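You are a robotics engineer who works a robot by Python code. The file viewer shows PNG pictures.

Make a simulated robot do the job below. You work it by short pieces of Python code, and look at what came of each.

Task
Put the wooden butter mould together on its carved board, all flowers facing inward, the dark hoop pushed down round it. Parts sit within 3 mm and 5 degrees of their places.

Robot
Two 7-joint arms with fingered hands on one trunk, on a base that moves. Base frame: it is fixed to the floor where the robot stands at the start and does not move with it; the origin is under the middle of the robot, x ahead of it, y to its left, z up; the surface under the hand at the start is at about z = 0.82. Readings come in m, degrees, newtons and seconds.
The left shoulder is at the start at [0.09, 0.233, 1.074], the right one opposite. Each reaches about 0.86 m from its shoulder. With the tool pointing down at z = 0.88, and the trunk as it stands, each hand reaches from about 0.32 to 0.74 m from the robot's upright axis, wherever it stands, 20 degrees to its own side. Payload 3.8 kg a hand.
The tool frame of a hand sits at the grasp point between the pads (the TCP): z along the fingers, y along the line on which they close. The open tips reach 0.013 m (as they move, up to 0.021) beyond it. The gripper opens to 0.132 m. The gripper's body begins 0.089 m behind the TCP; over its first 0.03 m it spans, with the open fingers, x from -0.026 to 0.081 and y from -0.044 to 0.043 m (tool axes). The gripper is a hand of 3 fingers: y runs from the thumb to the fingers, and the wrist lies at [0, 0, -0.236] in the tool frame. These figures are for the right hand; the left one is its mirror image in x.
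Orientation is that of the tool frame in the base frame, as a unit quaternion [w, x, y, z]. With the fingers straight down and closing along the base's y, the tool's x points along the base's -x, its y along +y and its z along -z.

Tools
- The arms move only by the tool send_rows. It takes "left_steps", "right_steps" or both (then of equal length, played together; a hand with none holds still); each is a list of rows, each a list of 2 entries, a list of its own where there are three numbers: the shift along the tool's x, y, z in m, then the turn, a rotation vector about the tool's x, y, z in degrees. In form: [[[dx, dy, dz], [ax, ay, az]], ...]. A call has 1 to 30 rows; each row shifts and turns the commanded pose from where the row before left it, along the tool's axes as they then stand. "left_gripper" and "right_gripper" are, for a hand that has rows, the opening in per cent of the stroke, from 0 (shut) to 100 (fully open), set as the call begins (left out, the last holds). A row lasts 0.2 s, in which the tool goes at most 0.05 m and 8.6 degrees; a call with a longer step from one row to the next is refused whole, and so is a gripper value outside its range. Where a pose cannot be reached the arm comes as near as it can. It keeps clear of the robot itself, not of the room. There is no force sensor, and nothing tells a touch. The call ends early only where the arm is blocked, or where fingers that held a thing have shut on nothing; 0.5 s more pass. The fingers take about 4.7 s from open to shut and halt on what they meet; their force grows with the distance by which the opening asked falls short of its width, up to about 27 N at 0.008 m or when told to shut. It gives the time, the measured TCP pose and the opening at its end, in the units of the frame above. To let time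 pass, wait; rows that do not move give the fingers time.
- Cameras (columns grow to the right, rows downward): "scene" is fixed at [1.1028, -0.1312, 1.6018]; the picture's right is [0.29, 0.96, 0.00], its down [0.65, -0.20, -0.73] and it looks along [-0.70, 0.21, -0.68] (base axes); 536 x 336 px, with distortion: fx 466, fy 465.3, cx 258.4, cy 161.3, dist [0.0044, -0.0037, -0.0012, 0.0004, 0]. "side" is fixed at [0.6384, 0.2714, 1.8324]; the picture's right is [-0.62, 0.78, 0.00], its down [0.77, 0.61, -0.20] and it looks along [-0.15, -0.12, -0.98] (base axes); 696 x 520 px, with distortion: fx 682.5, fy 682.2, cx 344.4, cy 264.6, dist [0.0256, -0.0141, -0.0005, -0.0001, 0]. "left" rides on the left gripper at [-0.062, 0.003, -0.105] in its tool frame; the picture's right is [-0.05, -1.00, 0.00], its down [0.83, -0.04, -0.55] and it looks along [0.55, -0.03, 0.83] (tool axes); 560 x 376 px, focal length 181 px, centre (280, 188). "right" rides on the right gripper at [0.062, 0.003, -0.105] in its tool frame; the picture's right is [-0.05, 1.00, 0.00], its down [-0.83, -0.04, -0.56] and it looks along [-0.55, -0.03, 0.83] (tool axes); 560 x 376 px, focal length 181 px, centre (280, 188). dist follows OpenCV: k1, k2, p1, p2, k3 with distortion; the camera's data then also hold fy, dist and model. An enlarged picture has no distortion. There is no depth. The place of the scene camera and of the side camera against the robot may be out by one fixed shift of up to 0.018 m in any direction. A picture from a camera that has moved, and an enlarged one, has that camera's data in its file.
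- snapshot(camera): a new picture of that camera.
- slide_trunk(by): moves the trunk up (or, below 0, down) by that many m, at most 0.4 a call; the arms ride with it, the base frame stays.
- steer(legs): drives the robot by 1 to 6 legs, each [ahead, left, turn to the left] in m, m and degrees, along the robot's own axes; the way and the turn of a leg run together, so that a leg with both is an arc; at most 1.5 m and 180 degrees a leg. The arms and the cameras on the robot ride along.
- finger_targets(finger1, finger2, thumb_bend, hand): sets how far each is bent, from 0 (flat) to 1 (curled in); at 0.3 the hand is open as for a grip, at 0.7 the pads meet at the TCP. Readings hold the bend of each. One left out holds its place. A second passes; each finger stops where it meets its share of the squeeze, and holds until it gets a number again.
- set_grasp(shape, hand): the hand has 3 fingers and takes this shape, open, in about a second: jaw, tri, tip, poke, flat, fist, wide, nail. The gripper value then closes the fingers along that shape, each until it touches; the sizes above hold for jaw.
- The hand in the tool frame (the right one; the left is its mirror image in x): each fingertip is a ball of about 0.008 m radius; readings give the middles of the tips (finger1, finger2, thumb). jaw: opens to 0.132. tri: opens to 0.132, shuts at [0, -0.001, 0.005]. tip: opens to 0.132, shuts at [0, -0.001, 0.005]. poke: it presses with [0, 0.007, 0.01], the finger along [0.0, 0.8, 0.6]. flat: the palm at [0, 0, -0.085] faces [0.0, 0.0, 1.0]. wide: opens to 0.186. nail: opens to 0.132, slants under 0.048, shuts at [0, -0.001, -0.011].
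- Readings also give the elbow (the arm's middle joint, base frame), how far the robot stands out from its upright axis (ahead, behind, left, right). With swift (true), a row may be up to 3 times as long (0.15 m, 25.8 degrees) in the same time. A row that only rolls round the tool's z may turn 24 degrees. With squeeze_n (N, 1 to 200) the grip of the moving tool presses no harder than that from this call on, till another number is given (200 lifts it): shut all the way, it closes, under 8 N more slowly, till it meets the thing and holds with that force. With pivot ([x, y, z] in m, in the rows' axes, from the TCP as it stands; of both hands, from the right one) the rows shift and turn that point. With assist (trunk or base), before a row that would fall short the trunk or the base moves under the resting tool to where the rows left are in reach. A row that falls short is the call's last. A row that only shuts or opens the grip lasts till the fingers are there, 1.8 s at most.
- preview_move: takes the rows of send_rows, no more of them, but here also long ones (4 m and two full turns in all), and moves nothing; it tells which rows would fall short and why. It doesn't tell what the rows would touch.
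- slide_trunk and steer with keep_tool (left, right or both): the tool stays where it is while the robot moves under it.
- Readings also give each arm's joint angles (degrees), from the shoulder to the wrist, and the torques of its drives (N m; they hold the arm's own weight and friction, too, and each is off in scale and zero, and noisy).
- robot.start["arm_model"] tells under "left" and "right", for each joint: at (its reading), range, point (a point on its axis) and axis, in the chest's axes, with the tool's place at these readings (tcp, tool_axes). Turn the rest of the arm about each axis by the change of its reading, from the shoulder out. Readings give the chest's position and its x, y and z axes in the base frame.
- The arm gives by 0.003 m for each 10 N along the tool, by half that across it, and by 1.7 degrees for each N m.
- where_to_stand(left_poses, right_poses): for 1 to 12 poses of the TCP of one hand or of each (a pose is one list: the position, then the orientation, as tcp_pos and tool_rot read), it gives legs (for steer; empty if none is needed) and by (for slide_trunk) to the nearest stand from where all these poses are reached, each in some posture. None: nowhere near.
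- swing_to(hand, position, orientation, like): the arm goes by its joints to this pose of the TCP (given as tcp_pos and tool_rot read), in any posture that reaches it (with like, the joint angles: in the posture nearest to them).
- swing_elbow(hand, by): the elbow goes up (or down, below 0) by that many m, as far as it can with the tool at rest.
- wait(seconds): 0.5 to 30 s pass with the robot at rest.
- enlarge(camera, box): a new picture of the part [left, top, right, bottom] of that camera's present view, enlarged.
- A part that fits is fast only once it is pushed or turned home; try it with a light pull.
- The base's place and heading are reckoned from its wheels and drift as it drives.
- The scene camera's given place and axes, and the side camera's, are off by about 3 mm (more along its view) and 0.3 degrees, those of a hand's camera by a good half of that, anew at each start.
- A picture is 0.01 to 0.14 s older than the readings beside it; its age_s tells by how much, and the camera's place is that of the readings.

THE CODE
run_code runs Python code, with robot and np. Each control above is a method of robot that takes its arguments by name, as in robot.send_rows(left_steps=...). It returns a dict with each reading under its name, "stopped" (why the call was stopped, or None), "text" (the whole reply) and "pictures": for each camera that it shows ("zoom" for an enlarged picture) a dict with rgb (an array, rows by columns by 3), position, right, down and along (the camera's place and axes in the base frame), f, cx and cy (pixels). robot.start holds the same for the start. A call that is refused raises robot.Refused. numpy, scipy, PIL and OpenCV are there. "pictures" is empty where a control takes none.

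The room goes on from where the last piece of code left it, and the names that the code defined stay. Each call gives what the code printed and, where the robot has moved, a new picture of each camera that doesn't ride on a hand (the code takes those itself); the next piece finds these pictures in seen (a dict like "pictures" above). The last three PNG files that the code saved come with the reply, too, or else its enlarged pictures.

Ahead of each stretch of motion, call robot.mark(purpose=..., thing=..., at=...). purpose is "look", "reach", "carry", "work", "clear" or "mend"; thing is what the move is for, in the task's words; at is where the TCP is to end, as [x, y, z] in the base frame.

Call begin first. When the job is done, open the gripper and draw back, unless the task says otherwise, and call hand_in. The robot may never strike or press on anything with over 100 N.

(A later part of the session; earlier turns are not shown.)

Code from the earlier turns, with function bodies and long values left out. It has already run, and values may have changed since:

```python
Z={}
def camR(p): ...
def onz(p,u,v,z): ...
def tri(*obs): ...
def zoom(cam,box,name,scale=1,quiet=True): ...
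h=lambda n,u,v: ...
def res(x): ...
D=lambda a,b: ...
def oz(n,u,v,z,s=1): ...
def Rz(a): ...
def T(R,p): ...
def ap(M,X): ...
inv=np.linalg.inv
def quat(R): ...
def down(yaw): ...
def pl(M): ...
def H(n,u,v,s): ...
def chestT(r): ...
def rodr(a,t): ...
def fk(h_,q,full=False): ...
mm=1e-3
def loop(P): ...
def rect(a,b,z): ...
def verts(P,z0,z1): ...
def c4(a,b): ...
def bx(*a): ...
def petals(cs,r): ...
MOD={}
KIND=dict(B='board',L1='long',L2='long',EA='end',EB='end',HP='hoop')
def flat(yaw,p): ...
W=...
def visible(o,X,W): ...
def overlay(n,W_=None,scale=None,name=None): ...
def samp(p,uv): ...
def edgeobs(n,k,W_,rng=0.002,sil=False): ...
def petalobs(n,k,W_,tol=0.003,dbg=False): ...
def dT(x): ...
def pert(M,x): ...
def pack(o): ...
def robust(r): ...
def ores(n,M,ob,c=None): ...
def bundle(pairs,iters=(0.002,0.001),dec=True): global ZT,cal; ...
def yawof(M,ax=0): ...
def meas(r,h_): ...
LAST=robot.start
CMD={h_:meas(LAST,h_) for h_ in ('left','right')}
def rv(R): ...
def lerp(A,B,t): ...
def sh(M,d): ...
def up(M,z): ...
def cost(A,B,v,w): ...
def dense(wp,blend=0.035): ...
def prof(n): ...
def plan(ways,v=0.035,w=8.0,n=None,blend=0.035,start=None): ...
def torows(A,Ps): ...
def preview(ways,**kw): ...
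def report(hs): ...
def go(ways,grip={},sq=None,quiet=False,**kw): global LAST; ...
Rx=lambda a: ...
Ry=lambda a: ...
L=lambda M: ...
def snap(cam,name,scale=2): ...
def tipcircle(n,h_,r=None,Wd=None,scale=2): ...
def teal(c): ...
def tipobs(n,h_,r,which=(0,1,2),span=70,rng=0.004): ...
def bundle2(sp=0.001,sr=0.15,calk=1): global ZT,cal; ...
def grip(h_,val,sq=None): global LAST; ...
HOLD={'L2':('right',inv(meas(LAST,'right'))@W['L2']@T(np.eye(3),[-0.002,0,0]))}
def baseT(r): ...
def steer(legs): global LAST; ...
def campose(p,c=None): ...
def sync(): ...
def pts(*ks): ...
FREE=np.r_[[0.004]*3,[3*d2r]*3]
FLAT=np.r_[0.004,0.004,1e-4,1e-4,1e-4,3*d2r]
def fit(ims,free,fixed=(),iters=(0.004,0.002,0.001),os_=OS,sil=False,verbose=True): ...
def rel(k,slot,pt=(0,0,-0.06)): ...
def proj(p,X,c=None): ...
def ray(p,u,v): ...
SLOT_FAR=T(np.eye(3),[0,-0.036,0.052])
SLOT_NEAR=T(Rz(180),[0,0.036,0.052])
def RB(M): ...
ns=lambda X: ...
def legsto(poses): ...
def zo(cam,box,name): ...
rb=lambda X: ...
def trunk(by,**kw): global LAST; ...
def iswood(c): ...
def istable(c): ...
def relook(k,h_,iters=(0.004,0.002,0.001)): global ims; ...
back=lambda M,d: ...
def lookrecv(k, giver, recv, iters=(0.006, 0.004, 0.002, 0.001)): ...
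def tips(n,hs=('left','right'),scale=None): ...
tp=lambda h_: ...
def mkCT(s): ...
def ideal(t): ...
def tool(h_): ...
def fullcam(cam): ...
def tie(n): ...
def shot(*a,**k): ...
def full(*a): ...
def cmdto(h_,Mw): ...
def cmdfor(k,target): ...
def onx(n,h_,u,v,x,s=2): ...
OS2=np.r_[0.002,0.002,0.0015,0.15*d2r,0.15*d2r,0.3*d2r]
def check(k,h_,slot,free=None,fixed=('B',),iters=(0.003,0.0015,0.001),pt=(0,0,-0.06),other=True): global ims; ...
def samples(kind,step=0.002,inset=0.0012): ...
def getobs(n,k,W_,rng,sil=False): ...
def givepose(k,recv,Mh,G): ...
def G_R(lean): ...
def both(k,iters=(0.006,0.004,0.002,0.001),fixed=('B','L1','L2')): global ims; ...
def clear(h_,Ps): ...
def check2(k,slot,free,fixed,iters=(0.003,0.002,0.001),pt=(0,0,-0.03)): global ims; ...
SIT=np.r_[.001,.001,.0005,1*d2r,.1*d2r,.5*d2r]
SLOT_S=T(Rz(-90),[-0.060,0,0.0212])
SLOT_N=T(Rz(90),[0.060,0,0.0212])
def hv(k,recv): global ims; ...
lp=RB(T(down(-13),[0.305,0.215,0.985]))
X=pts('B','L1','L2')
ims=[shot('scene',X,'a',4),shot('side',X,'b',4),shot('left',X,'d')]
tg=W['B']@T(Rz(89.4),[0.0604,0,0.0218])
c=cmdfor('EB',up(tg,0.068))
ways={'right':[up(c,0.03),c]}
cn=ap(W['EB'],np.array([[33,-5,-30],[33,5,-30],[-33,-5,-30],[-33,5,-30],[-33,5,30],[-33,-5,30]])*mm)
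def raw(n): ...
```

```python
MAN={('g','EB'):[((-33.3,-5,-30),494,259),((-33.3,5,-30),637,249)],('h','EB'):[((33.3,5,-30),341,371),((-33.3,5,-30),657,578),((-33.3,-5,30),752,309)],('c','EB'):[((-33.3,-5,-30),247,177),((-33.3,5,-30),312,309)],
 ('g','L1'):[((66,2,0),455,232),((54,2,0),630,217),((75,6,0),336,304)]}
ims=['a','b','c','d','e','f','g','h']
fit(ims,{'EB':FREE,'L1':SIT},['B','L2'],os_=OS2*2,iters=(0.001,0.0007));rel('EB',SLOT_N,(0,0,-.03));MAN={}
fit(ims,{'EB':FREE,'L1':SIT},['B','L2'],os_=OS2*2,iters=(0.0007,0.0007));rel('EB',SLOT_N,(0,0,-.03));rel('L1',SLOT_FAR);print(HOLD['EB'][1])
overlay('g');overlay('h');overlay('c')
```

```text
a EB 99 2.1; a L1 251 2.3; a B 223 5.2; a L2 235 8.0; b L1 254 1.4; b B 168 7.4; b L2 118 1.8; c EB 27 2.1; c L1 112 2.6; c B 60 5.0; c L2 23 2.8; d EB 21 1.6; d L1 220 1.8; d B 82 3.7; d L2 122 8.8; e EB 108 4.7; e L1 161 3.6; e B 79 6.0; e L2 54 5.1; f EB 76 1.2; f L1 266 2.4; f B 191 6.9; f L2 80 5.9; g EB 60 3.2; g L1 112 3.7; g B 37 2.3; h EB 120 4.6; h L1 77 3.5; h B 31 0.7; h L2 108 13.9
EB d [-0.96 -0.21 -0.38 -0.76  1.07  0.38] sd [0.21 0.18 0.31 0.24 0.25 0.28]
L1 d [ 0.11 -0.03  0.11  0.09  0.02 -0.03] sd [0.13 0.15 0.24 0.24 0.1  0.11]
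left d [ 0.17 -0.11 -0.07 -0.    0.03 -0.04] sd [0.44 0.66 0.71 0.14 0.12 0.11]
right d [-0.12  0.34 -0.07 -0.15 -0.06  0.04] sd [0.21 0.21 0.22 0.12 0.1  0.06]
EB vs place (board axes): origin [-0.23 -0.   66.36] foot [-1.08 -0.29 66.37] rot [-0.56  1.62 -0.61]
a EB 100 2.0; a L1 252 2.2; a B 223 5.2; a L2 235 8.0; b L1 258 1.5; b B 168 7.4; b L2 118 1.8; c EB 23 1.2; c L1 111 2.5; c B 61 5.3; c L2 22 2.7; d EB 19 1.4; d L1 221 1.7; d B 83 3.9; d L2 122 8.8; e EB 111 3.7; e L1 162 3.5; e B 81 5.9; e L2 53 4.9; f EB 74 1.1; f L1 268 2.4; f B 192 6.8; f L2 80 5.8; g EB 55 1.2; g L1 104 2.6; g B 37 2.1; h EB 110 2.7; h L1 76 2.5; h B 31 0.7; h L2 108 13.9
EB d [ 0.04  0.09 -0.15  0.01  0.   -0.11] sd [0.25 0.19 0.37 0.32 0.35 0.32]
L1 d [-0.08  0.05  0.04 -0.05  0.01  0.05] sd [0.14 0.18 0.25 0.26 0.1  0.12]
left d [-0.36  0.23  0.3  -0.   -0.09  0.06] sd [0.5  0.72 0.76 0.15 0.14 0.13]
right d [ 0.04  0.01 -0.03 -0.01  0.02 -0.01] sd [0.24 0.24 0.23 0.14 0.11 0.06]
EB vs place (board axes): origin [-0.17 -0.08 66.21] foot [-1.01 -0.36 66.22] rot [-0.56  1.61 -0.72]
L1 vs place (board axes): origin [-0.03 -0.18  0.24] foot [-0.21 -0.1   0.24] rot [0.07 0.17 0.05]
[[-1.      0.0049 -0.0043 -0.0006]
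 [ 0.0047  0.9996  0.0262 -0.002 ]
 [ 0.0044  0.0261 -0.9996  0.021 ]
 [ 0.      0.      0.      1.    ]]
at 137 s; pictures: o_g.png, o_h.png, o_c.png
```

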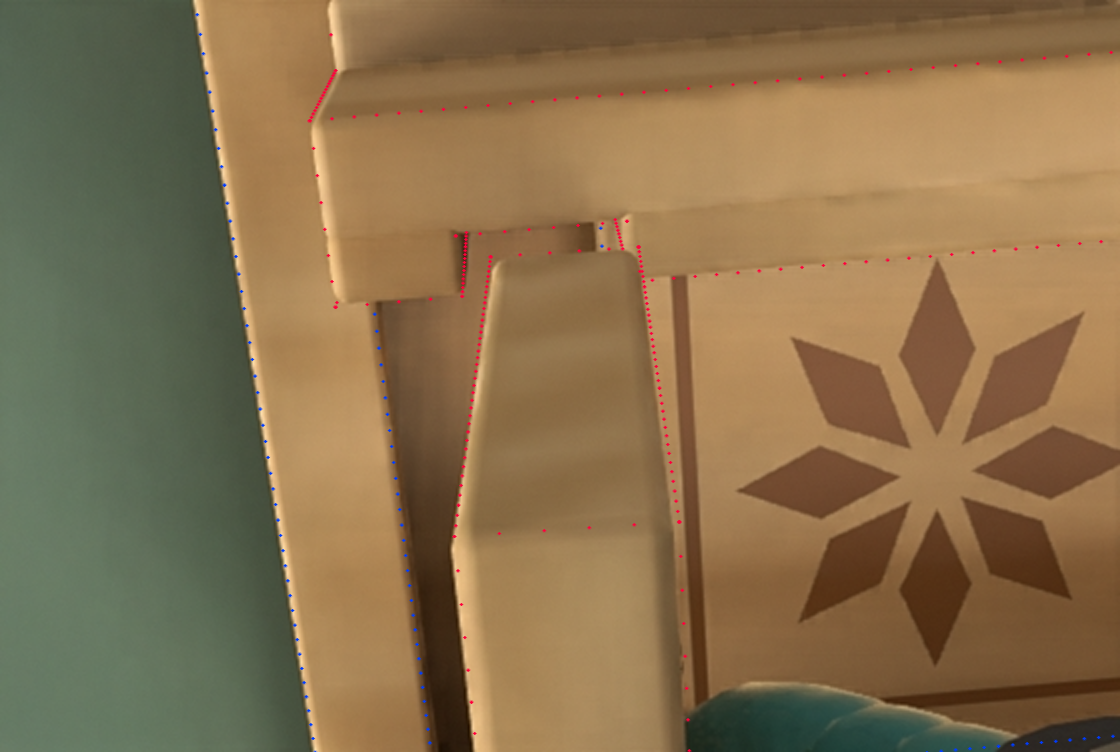

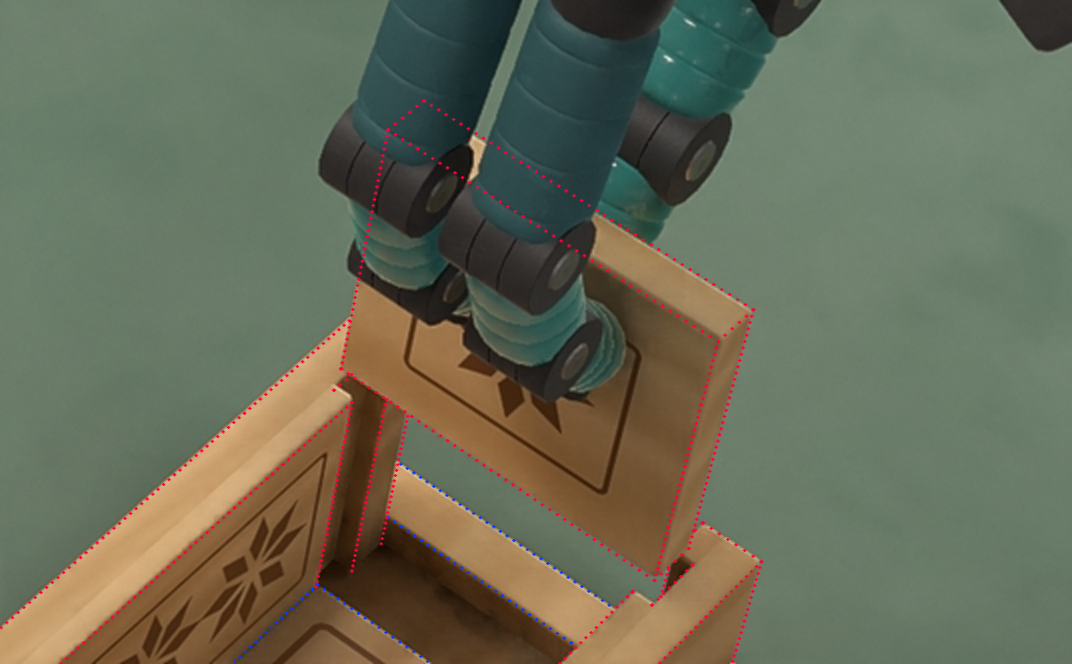

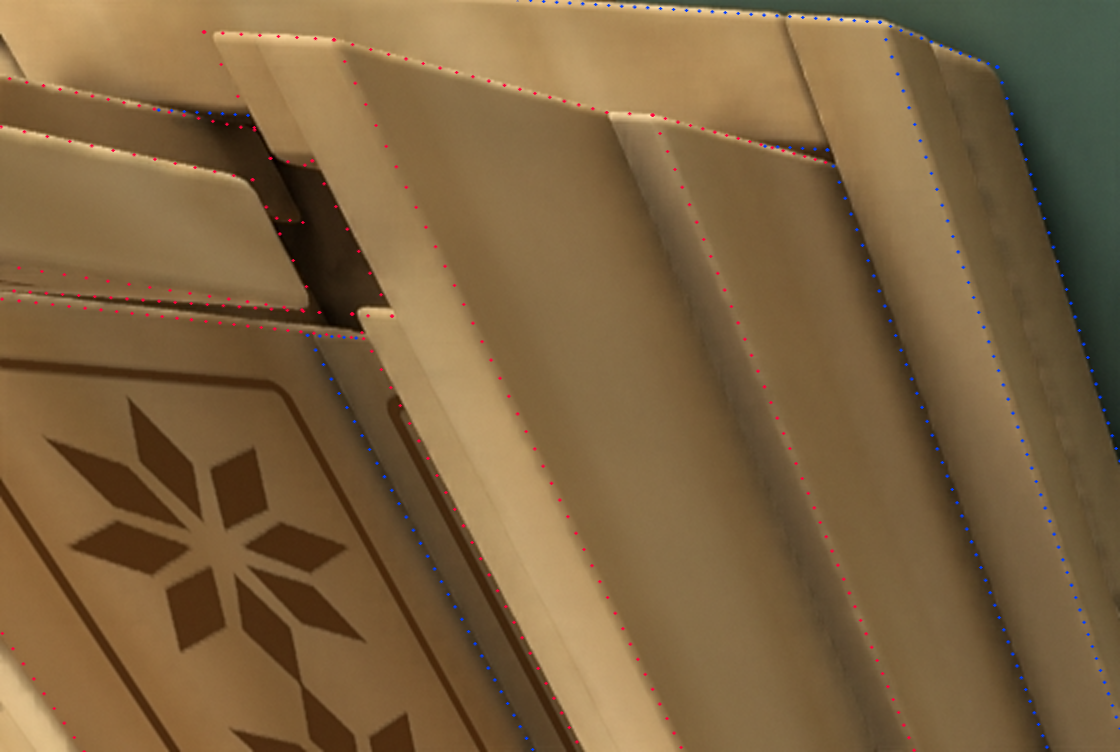

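```python
tg=W['B']@T(Rz(89.4),[0.0604,-0.0001,0.0215])
go({'right':[cmdfor('EB',up(tg,0.063)),cmdfor('EB',up(tg,0.055))]},v=0.003,blend=0.001);sync()
check2('EB',SLOT_N,{'EB':FREE,'L1':SIT,'L2':SIT},['B'],iters=(0.0012,0.001,0.0007));print(HOLD['EB'][1])
cn=ap(W['EB'],np.array([[-33,-5,-30],[-33,5,-30],[-33,5,30],[-33,-5,30]])*mm)
overlay(shot('right',cn,'g'));overlay(shot('scene',pts('EB'),'h'));overlay('c')
```

```text
6 rows
t 137.9 stopped None chest [0.8916, 0.6165, 1.0916]
right [0.5947 0.2296 0.9367] err mm [-0.4134  0.1305 -0.0669] deg [-0.26 -0.31 -0.06] w 0.0046 
  tips [[0.0124, 0.0104, 0.0069], [-0.0122, 0.0097, 0.0047], [0.0004, -0.0118, 0.0034]] q [122.2, 24.1, -73.6, 70.5, 96.8, -92.6, -2.9] 
  tau [12.23, 3.2, 8.01, -0.06, -0.17, 0.2, -0.1] elbow [0.4924, 0.5163, 1.1461]
a EB 92 2.1; a L1 251 2.2; a L2 223 3.5; a B 230 5.2; b L1 236 1.4; b L2 121 1.9; b B 160 9.4; c EB 21 0.2; c L1 117 2.2; c L2 22 2.0; c B 56 4.4; d EB 18 1.5; d L1 233 1.9; d L2 125 9.0; d B 83 3.8; e EB 111 2.2; e L1 145 2.1; e L2 34 4.0; e B 75 5.4; f EB 79 1.3; f L1 249 2.4; f L2 69 5.9; f B 194 6.2
EB d [-0.46 -0.2  -2.08 -0.08 -0.64  0.16] sd [0.42 0.25 0.6  0.45 0.6  0.34]
L1 d [-0.02 -0.04 -0.18 -0.05  0.   -0.  ] sd [0.18 0.21 0.3  0.29 0.1  0.14]
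L2 d [-0.14 -0.07 -0.07 -0.11 -0.01  0.09] sd [0.11 0.13 0.15 0.2  0.09 0.14]
left d [-0.06 -0.11 -0.38  0.07 -0.02 -0.1 ] sd [0.61 0.78 0.84 0.17 0.18 0.14]
right d [-0.33 -0.16 -1.43 -0.   -0.09 -0.16] sd [0.3  0.27 0.34 0.17 0.16 0.08]
EB vs place (board axes): origin [ 0.44  0.41 52.62] foot [ 0.24  0.13 52.63] rot [-0.53  0.38 -0.44]
L1 vs place (board axes): origin [-0.06 -0.14  0.06] foot [-0.28 -0.04  0.06] rot [0.1  0.21 0.05]
L2 vs place (board axes): origin [ 0.76  0.19 -0.72] foot [ 0.54  0.3  -0.72] rot [ 0.1   0.21 -0.16]
[[-0.9999  0.0103 -0.0123 -0.0008]
 [ 0.0101  0.9997  0.0205 -0.0021]
 [ 0.0125  0.0204 -0.9997  0.0217]
 [ 0.      0.      0.      1.    ]]
at 138 s; pictures: scene, side, o_g.png, o_h.png, o_c.png
```

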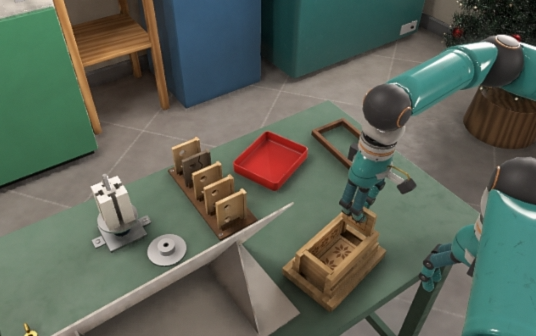

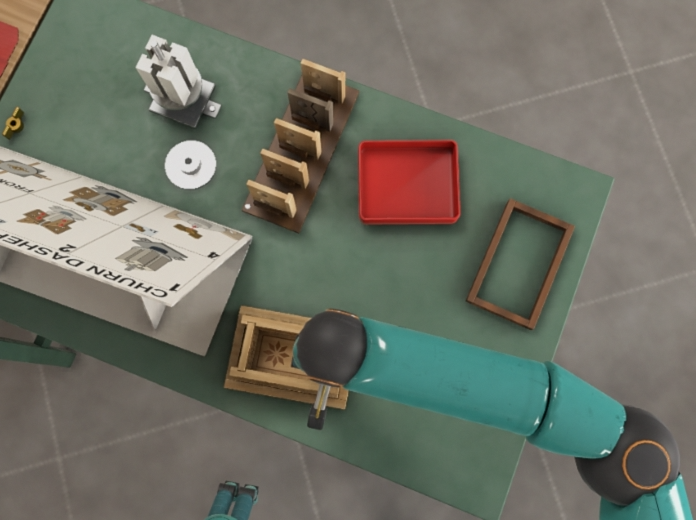

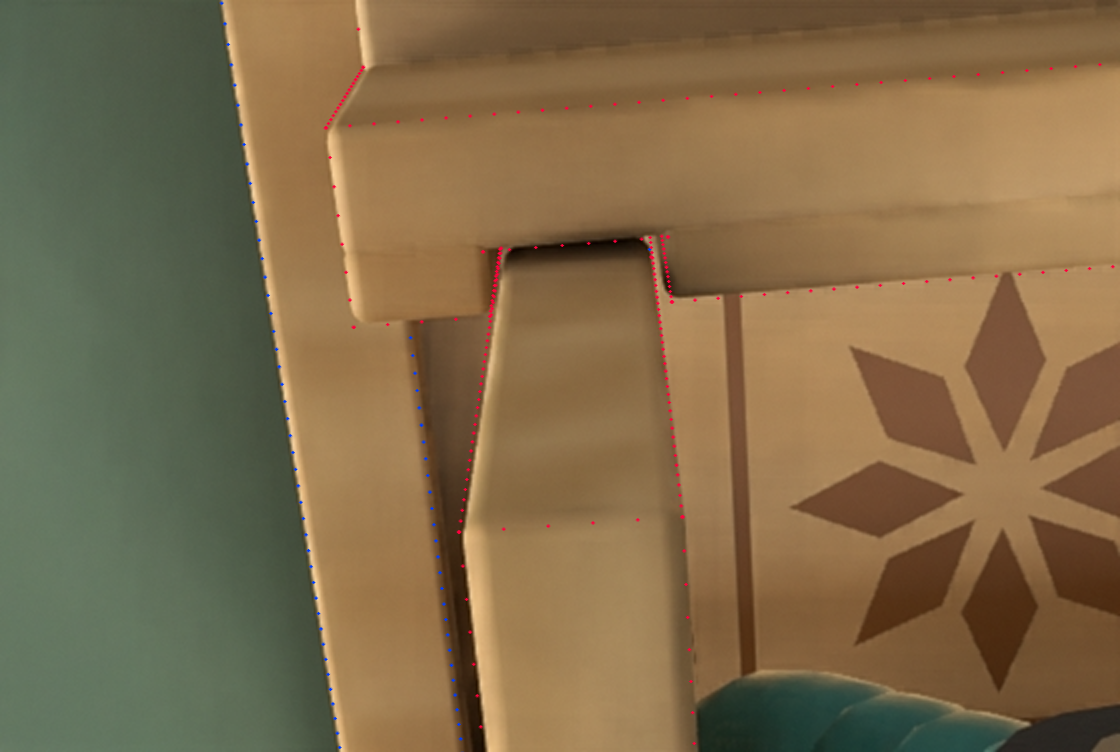

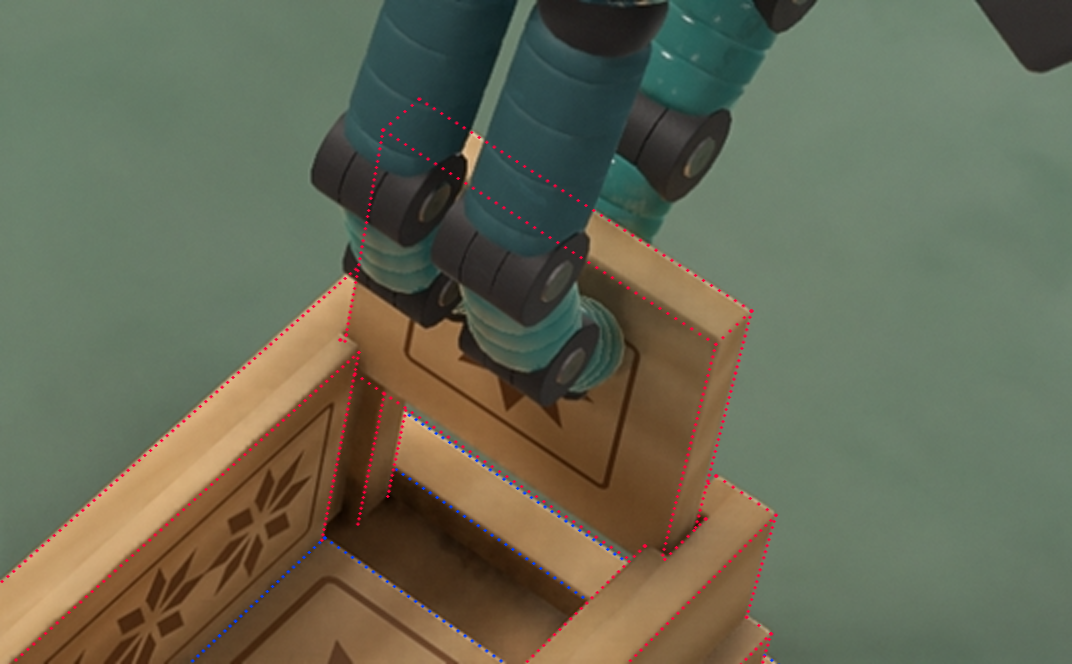

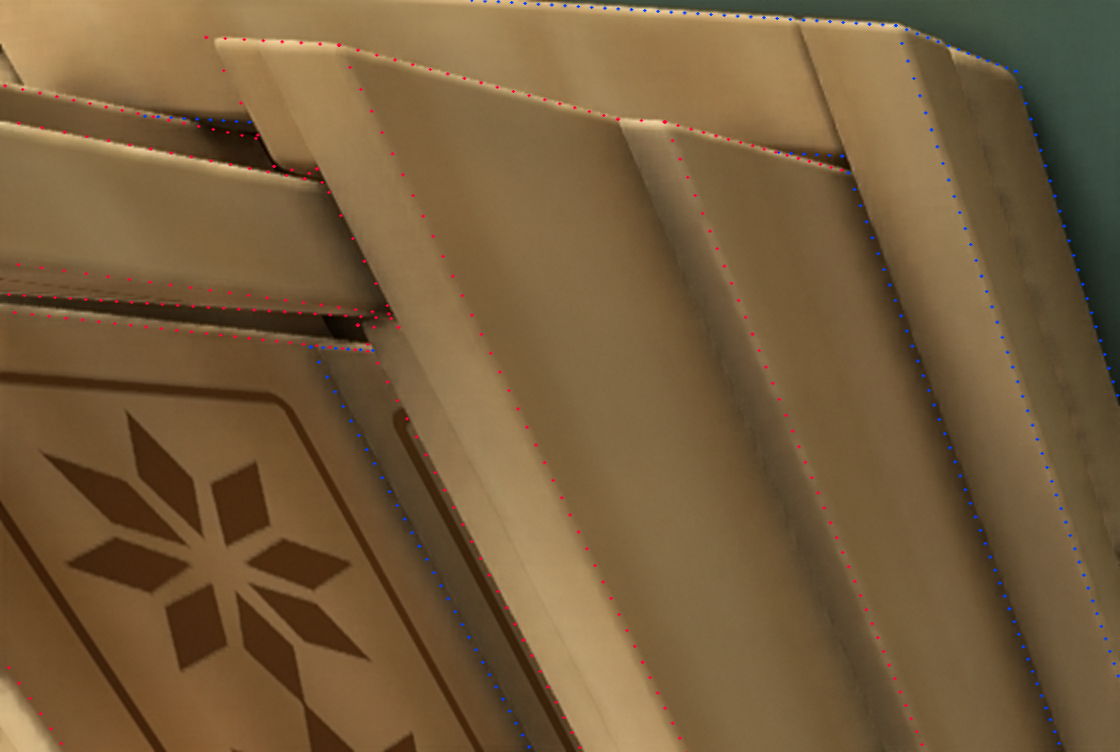

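```python
tg=up(W['EB'],-0.0533)
go({'right':[cmdfor('EB',tg)]},v=0.006);sync()
check2('EB',SLOT_N,{'EB':FREE,'L1':SIT,'L2':SIT,'B':FLAT},[],iters=(0.0015,0.001,0.0007));print(HOLD['EB'][1])
overlay('a');overlay('e');overlay('c')
```

```text
11 rows
t 140.4 stopped None chest [0.8917, 0.6166, 1.0917]
right [0.5951 0.2292 0.8829] err mm [ 0.349  -0.428  -0.5684] deg [-0.26 -0.31 -0.06] w 0.0046 
  tips [[0.0124, 0.0104, 0.0069], [-0.0122, 0.0097, 0.0047], [0.0004, -0.0118, 0.0034]] q [117.3, 23.2, -75.5, 72.1, 92.9, -88.6, -2.2] 
  tau [12.05, 3.13, 7.58, -0.44, -0.23, 0.05, -0.03] elbow [0.4862, 0.5142, 1.1187]
a EB 32 0.6; a L1 250 1.9; a L2 173 3.8; a B 188 5.8; b L1 224 1.5; b L2 110 1.2; b B 136 6.8; c EB 24 1.4; c L1 89 1.2; c B 48 3.8; d EB 33 5.6; d L1 207 2.5; d L2 64 9.8; d B 75 3.0; e EB 57 0.6; e L1 93 2.5; e L2 84 3.5; e B 26 3.4; f EB 60 0.9; f L1 242 2.6; f L2 134 3.7; f B 140 6.9
EB d [0.41 1.16 1.51 0.7  2.05 0.37] sd [0.53 0.35 0.49 0.68 0.65 0.46]
L1 d [-0.07  0.    0.    0.18 -0.    0.05] sd [0.18 0.21 0.28 0.28 0.1  0.15]
L2 d [-0.13 -0.32  0.37  0.15 -0.02  0.32] sd [0.15 0.15 0.2  0.27 0.1  0.2 ]
B d [-0.01 -0.03  0.02 -0.   -0.    0.15] sd [0.06 0.06 0.09 0.01 0.01 0.09]
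left d [0.01 0.52 0.01 0.01 0.09 0.21] sd [0.7  0.93 0.97 0.2  0.21 0.18]
right d [-0.76 -0.1   0.12 -0.   -0.09  0.1 ] sd [0.21 0.16 0.31 0.17 0.18 0.12]
EB vs place (board axes): origin [ 1.28 -0.7   0.82] foot [ 1.92 -0.21  0.83] rot [ 0.94 -1.22 -0.23]
L1 vs place (board axes): origin [-0.09 -0.11  0.04] foot [-0.15 -0.09  0.04] rot [ 0.01  0.06 -0.06]
L2 vs place (board axes): origin [ 0.66  0.42 -0.37] foot [ 0.57  0.44 -0.37] rot [0.02 0.09 0.01]
[[-0.9998  0.0149  0.0153  0.0008]
 [ 0.0156  0.9987  0.0486 -0.0026]
 [-0.0145  0.0488 -0.9987  0.0203]
 [ 0.      0.      0.      1.    ]]
at 140 s; pictures: scene, side, o_a.png, o_e.png, o_c.png
```

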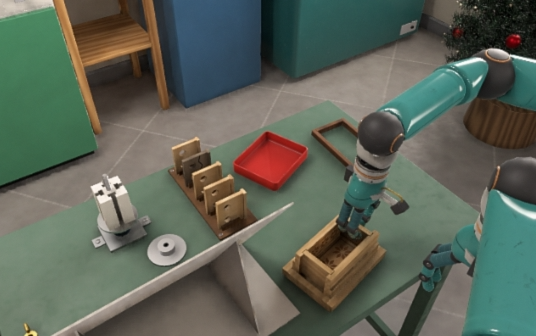

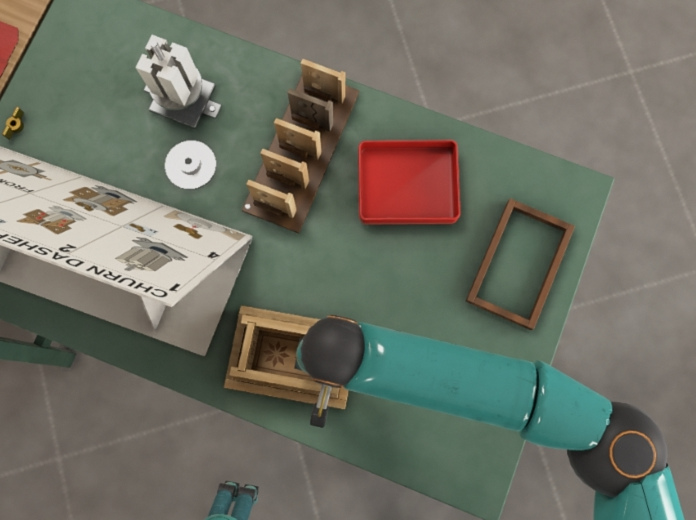

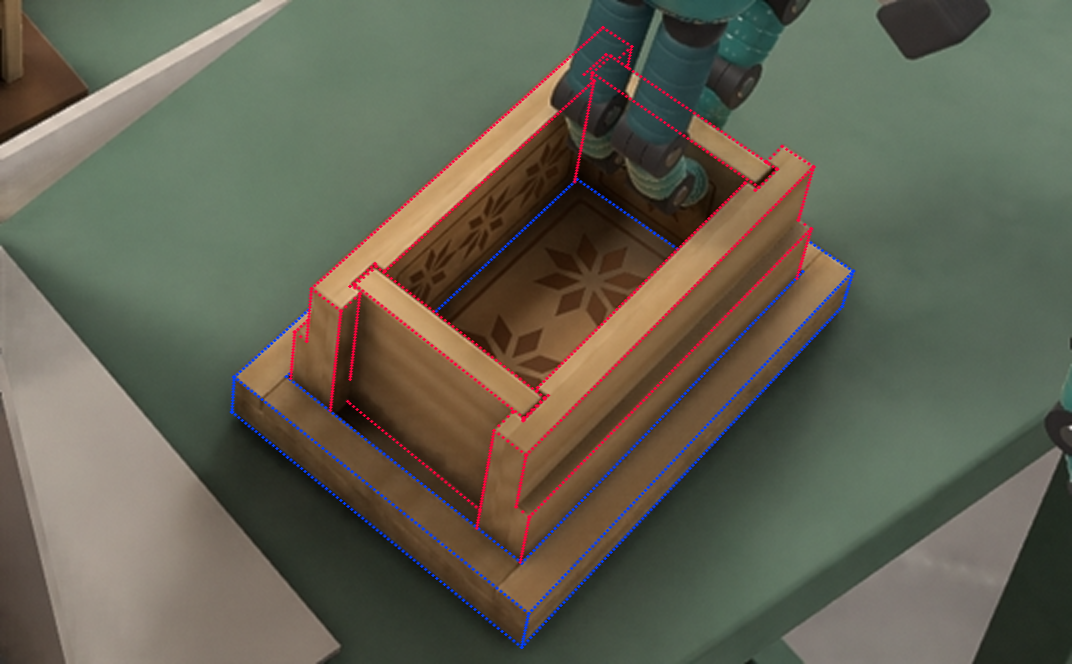

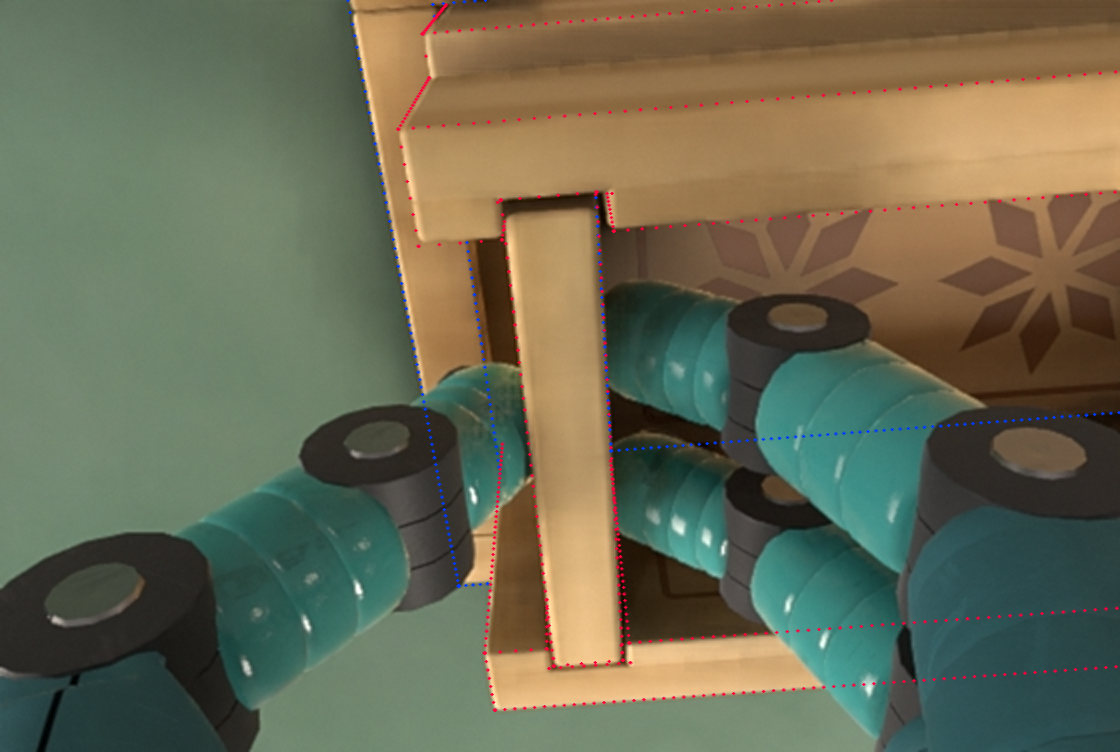

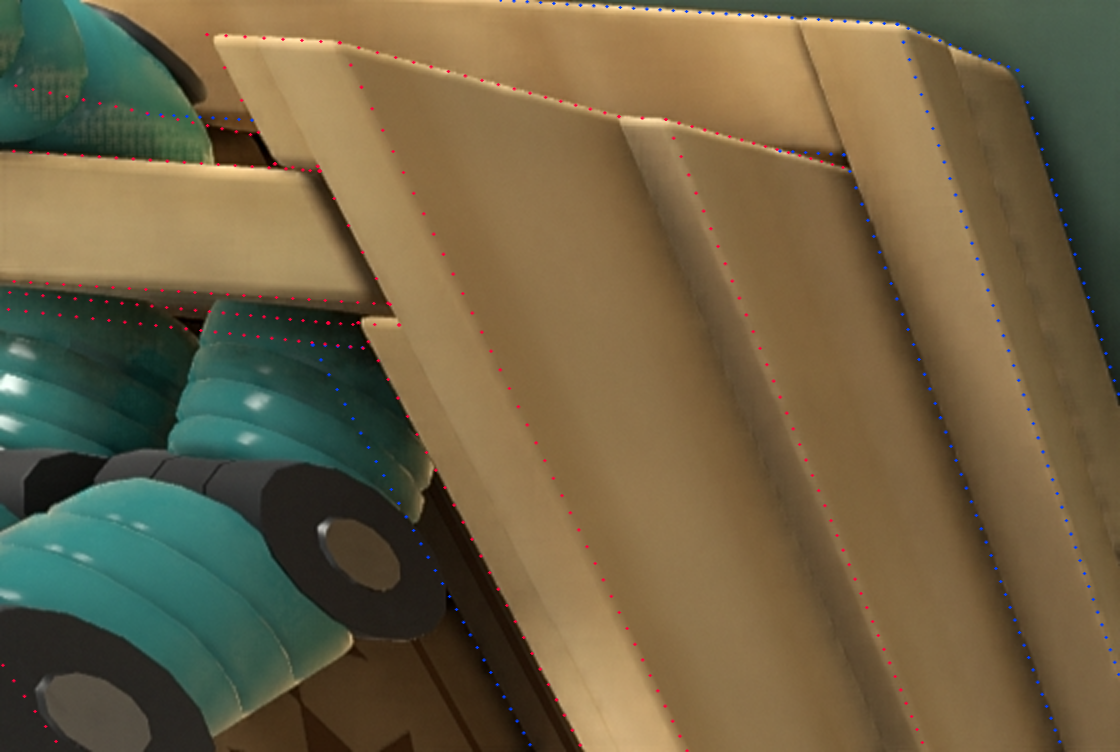

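```python
G_HP=T(np.diag([1,-1,-1.])@Rx(-0.6),[0,-0.0008,0.0003])
gh=cmdto('right',W['HP']@G_HP);c0=CMD['right']
SLOT_H=T(np.eye(3),[0,0,0.0378])
ph=cmdto('right',W['B']@SLOT_H@G_HP)
ways={'right':[up(c0,0.05),up(gh,0.085),up(gh,0.022)]}
preview({'right':ways['right']+[gh,up(gh,0.1),up(ph,0.07),ph]},blend=0.02)
robot.mark(purpose='clear',thing='second end piece of the butter mould',at=L(up(c0,.05)))
grip('right',22);del HOLD['EB']
robot.mark(purpose='reach',thing='dark hoop',at=L(gh))
go(ways,grip={'right':94},blend=0.025,v=0.028)
ims=[shot('right',pts('HP'),'a',12)]
fit(ims,{},['HP'],os_=OS2*2,iters=(0.004,0.002,0.001))
print(ap(inv(W['HP'])@tool('right'),LAST['right_fingertips'])*1e3)
tips('a',['right'])
X=pts('B','L1','L2');ims=[shot('scene',X,'c',4),shot('side',X,'b',4),shot('left',X,'d')]
W['EB']=W['B']@sh(SLOT_N,[.0008,.0005,0]);W['EA']=W['B']@sh(SLOT_S,[-.0005,0,0])
fit(ims,{'L1':SIT,'L2':SIT,'EA':FREE/3,'EB':FREE/3,'B':FLAT},os_=OS2*2,iters=(0.0015,0.001));rel('L1',SLOT_FAR);rel('L2',SLOT_NEAR);rel('EA',SLOT_S,(0,0,.03));rel('EB',SLOT_N,(0,0,.03))
raw('b');raw('c')
```

```text
19 rows: every row is in reach
right fingertips at the last pose, as now bent (base frame): [[0.627, 0.194, 0.873], [0.639, 0.173, 0.873], [0.614, 0.172, 0.874]]
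t 141.6 stopped None chest [0.8916, 0.6165, 1.0916]
right [0.5948 0.2292 0.8825] err mm [ 0.049  -0.428  -0.9684] deg [-0.26 -0.31 -0.06] w 0.029 
  tips [[0.0119, 0.0217, 0.0048], [-0.0127, 0.0228, 0.0059], [0.0002, -0.0241, 0.0038]] q [117.3, 23.2, -75.5, 72.1, 92.8, -88.6, -2.2] 
  tau [11.85, 3.23, 7.65, -0.68, -0.1, 0.13, -0.09] elbow [0.4883, 0.5166, 1.1152]
17 rows
t 145.4 stopped None chest [0.8917, 0.6165, 1.0919]
right [0.2985 0.3521 0.8589] err mm [-1.1673 -0.5875 -0.7863] deg [ 0.04 -0.14  0.21] w 0.123 
  tips [[0.012, 0.0702, 0.0049], [-0.0111, 0.07, 0.0052], [0.0006, -0.0708, 0.004]] q [108.4, 47.9, -76.6, 58.0, 93.3, -87.2, -29.3] 
  tau [12.82, 3.73, 7.28, -0.36, -0.14, 0.16, -0.09] elbow [0.4034, 0.6354, 1.1051]
a HP 241 1.9
right d [-2.15  0.05  2.25  0.03 -0.01  0.09] sd [0.36 0.38 0.52 0.29 0.27 0.27]
[[  9.8791 -70.3469  20.3524]
 [-13.2211 -70.187   20.0449]
 [ -1.7473  70.6365  19.8396]]
c L1 279 1.5; c L2 258 3.9; c EA 70 1.1; c EB 74 2.5; c B 202 5.5; b L1 323 1.6; b L2 283 2.4; b EA 91 2.2; b EB 106 1.5; b B 265 7.7; d L1 231 1.6; d L2 119 8.1; d EA 81 1.6; d EB 38 0.4; d B 88 3.3
L1 d [-0.03  0.11  0.12 -0.12 -0.   -0.02] sd [0.23 0.29 0.37 0.42 0.1  0.19]
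L2 d [-0.08  0.08 -0.03 -0.11 -0.01 -0.02] sd [0.18 0.16 0.25 0.28 0.1  0.19]
EA d [ 0.14  0.1   0.53 -0.56  0.38 -0.28] sd [0.27 0.37 0.4  0.67 0.53 0.58]
EB d [-0.19 -0.1   0.64 -0.21  0.22 -0.08] sd [0.23 0.17 0.33 0.43 0.46 0.44]
B d [ 0.02  0.03  0.02  0.    0.   -0.05] sd [0.05 0.05 0.09 0.01 0.01 0.09]
left d [ 0.16 -0.03  0.03 -0.05  0.03 -0.04] sd [0.75 1.07 0.97 0.21 0.2  0.21]
L1 vs place (board axes): origin [ 0.04 -0.1   0.15] foot [-0.13 -0.03  0.15] rot [ 0.07  0.17 -0.02]
L2 vs place (board axes): origin [ 0.72  0.49 -0.41] foot [ 0.52  0.55 -0.41] rot [0.06 0.19 0.04]
EA vs place (board axes): origin [-0.49 -0.19  0.51] foot [-0.33 -0.5   0.51] rot [ 0.6   0.3  -0.22]
EB vs place (board axes): origin [0.78 0.8  0.63] foot [0.82 0.65 0.63] rot [ 0.3   0.08 -0.03]
at 145 s; pictures: scene, side, o_a.png, o_b.png, o_c.png
```

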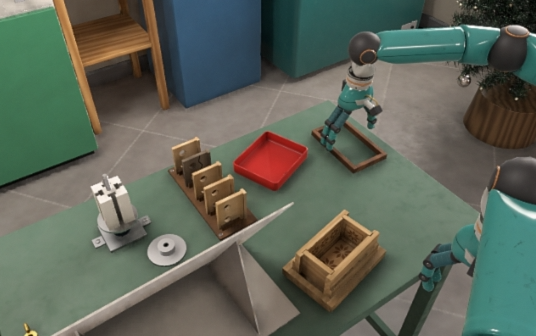

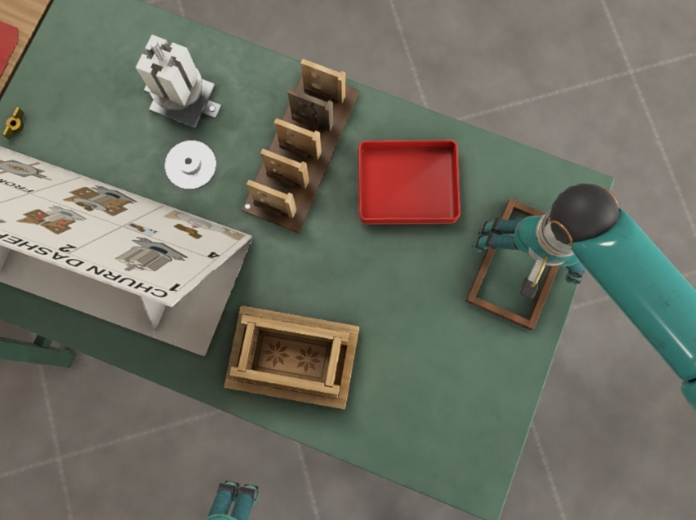

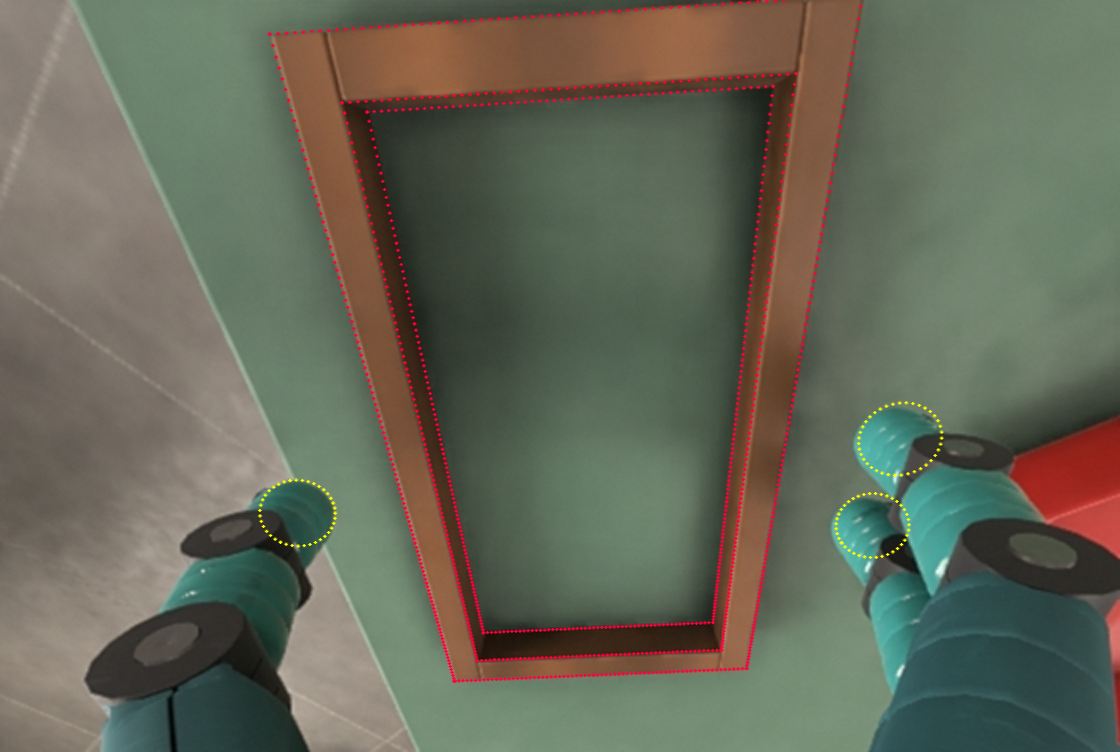

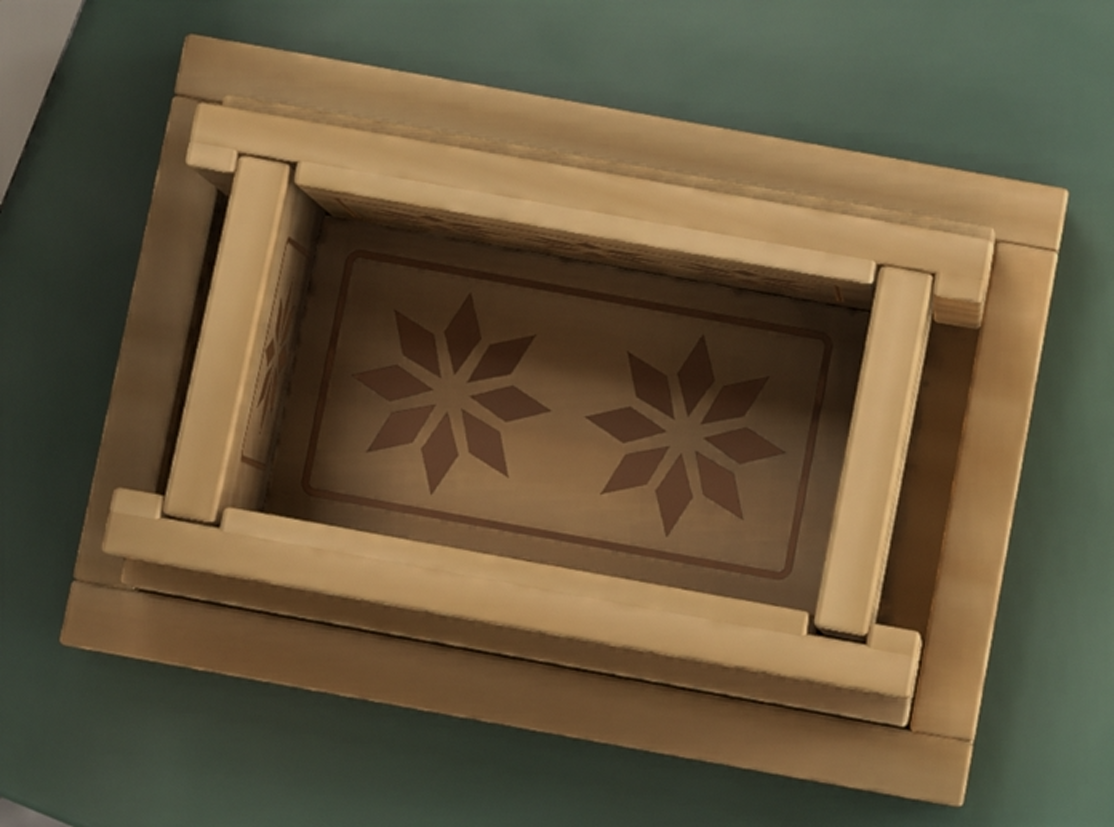

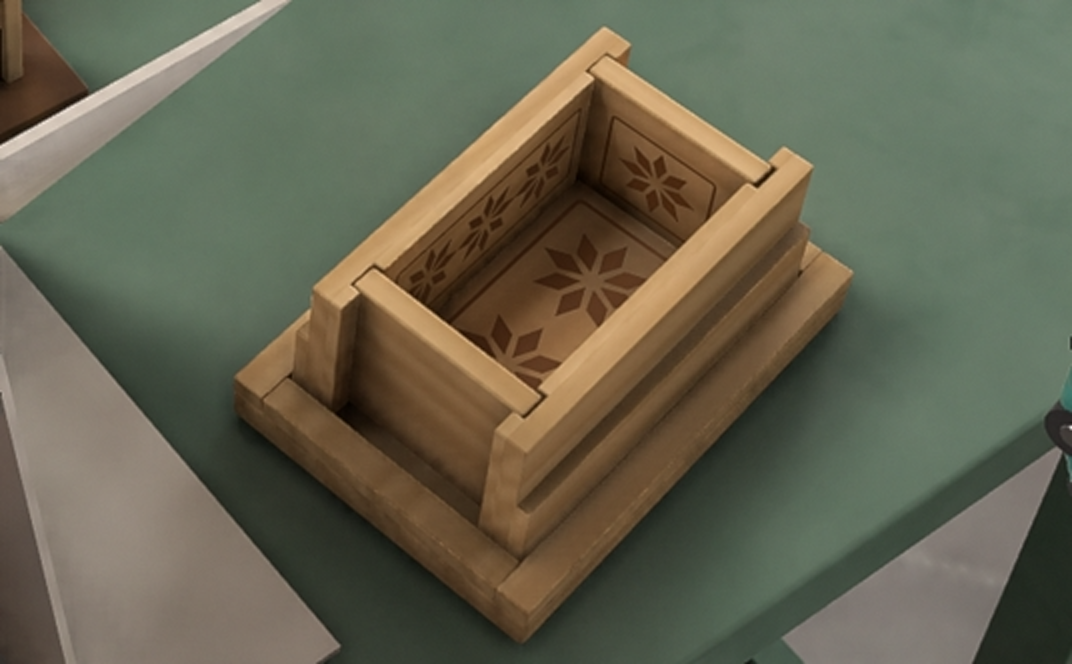

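```python
def edgeres(n,k,rng=0.001):
    # mean outward offset (mm) of each model edge as seen in picture n
    p=Z[n];out={}
    for P,uv,nr,w in edgeobs(n,k,W,rng):
        for j,(a,b) in enumerate(MOD[KIND[k]]['edges']):
            d=(b-a)/np.linalg.norm(b-a)
            if abs(d[2])<0.5 and np.linalg.norm(np.cross(P-a,d))<1e-6:
                ax=1 if abs(d[0])>0.5 else 0;e=np.zeros(3);e[ax]=np.sign(P[ax])*1e-3
                u0=proj(p,ap(W[k],P))[0];g=(proj(p,ap(W[k],P+e))[0]-u0)@nr
                out.setdefault(('xy'[ax],round(P[ax]*1e3,1),round(P[2]*1e3)),[]).append((uv-u0)@nr/g);break
    return {k_:(round(float(np.median(v)),2),len(v)) for k_,v in sorted(out.items()) if len(v)>3}
for n in ('a','s_hoop','l_hp'): print(n,' '.join('%s%+.0f/%d:%+.2f(%d)'%(*k,*v) for k,v in edgeres(n,'HP').items()))
gh=cmdto('right',W['HP']@G_HP)
go({'right':[gh]},grip={'right':88},v=0.008)
grip('right',0,20)
HOLD['HP']=('right',inv(tool('right'))@W['HP'])
robot.mark(purpose='carry',thing='dark hoop',at=L(ph))
if 0.097<LAST['right_width']<0.108:
    go({'right':[up(gh,0.03)]},v=0.012)
relook('HP','right',(0.003,0.002,0.001));print(HOLD['HP'][1])
tips('a',['right']);tips(shot('scene',pts('HP'),'b'),['right'])
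```

```text
a x-86/0:+0.26(22) x-76/-14:-0.43(15) x-76/0:+0.62(20) x+76/-14:-0.02(21) x+76/0:+0.24(22) x+86/0:-0.06(11) y-53/0:-0.20(21) y-43/-14:-0.05(22) y-43/0:-0.29(22) y+43/-14:-0.46(22) y+43/0:+0.32(21) y+53/0:+0.20(22)
s_hoop x-86/0:-0.28(22) x-76/-14:-0.58(12) x-76/0:-0.03(20) x+76/0:+0.27(20) x+86/-14:+0.30(19) x+86/0:-0.10(22) y-53/0:-0.47(22) y-43/0:-0.22(22) y+43/-14:-0.53(15) y+43/0:+0.05(18) y+53/0:-0.22(16)
l_hp x-86/0:-0.13(21) x-76/-14:-0.79(14) x-76/0:+0.09(20) x+76/0:+0.39(22) x+86/-14:+0.52(22) x+86/0:+0.03(22) y-53/0:+0.61(22) y-43/-14:+0.99(20) y-43/0:+0.89(17) y+43/0:-0.90(6) y+53/0:-1.08(21)
6 rows
t 147.1 stopped None chest [0.8916, 0.6166, 1.0918]
right [0.3019 0.3517 0.8355] err mm [ 0.1053 -0.9541  0.0802] deg [ 0.07 -0.15  0.3 ] w 0.115 
  tips [[0.0118, 0.0663, 0.0051], [-0.0119, 0.0656, 0.005], [0.0007, -0.0669, 0.004]] q [106.2, 47.4, -76.6, 58.6, 92.2, -85.2, -28.8] 
  tau [12.69, 3.91, 7.19, -0.77, -0.14, 0.16, -0.1] elbow [0.4025, 0.6351, 1.0929]
t 148.6 stopped None chest [0.8916, 0.6166, 1.0918]
right [0.3019 0.3517 0.8355] err mm [ 0.1053 -0.9541  0.0802] deg [ 0.07 -0.15  0.18] w 0.1006 
  tips [[0.0115, 0.0577, 0.0058], [-0.0123, 0.0578, 0.0062], [0.0006, -0.0587, 0.0048]] q [106.2, 47.4, -76.7, 58.5, 92.2, -85.3, -28.8] 
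  tau [12.77, 3.63, 7.46, -0.52, -0.08, 0.13, -0.05] elbow [0.4025, 0.6351, 1.0929]
4 rows
t 149.9 stopped None chest [0.8916, 0.6166, 1.0918]
right [0.3015 0.3525 0.8658] err mm [-0.2947 -0.1541  0.3802] deg [-0.06 -0.05  0.07] w 0.1006 
  tips [[0.0115, 0.0577, 0.0058], [-0.0123, 0.0578, 0.0062], [0.0006, -0.0587, 0.0048]] q [108.4, 48.1, -75.5, 58.7, 92.7, -88.2, -28.8] 
  tau [12.95, 3.43, 7.54, -0.69, -0.12, 0.07, -0.09] elbow [0.4013, 0.633, 1.1072]
a HP 211 2.2
HP d [-0.13  0.32 -0.57 -0.41 -0.08 -0.14] sd [0.39 0.53 0.46 0.97 0.53 0.27]
[[ 11.6917 -58.8351  -4.7464]
 [-12.1078 -58.9931  -5.1564]
 [  0.5141  57.5413  -4.1342]] [  -0.1234  127.4074 -126.9889]
[[ 1.      0.0024  0.0004 -0.    ]
 [ 0.0024 -1.      0.0033 -0.0011]
 [ 0.0004 -0.0033 -1.      0.0009]
 [ 0.      0.      0.      1.    ]]
at 150 s; pictures: scene, side, o_a.png, o_b.png
```

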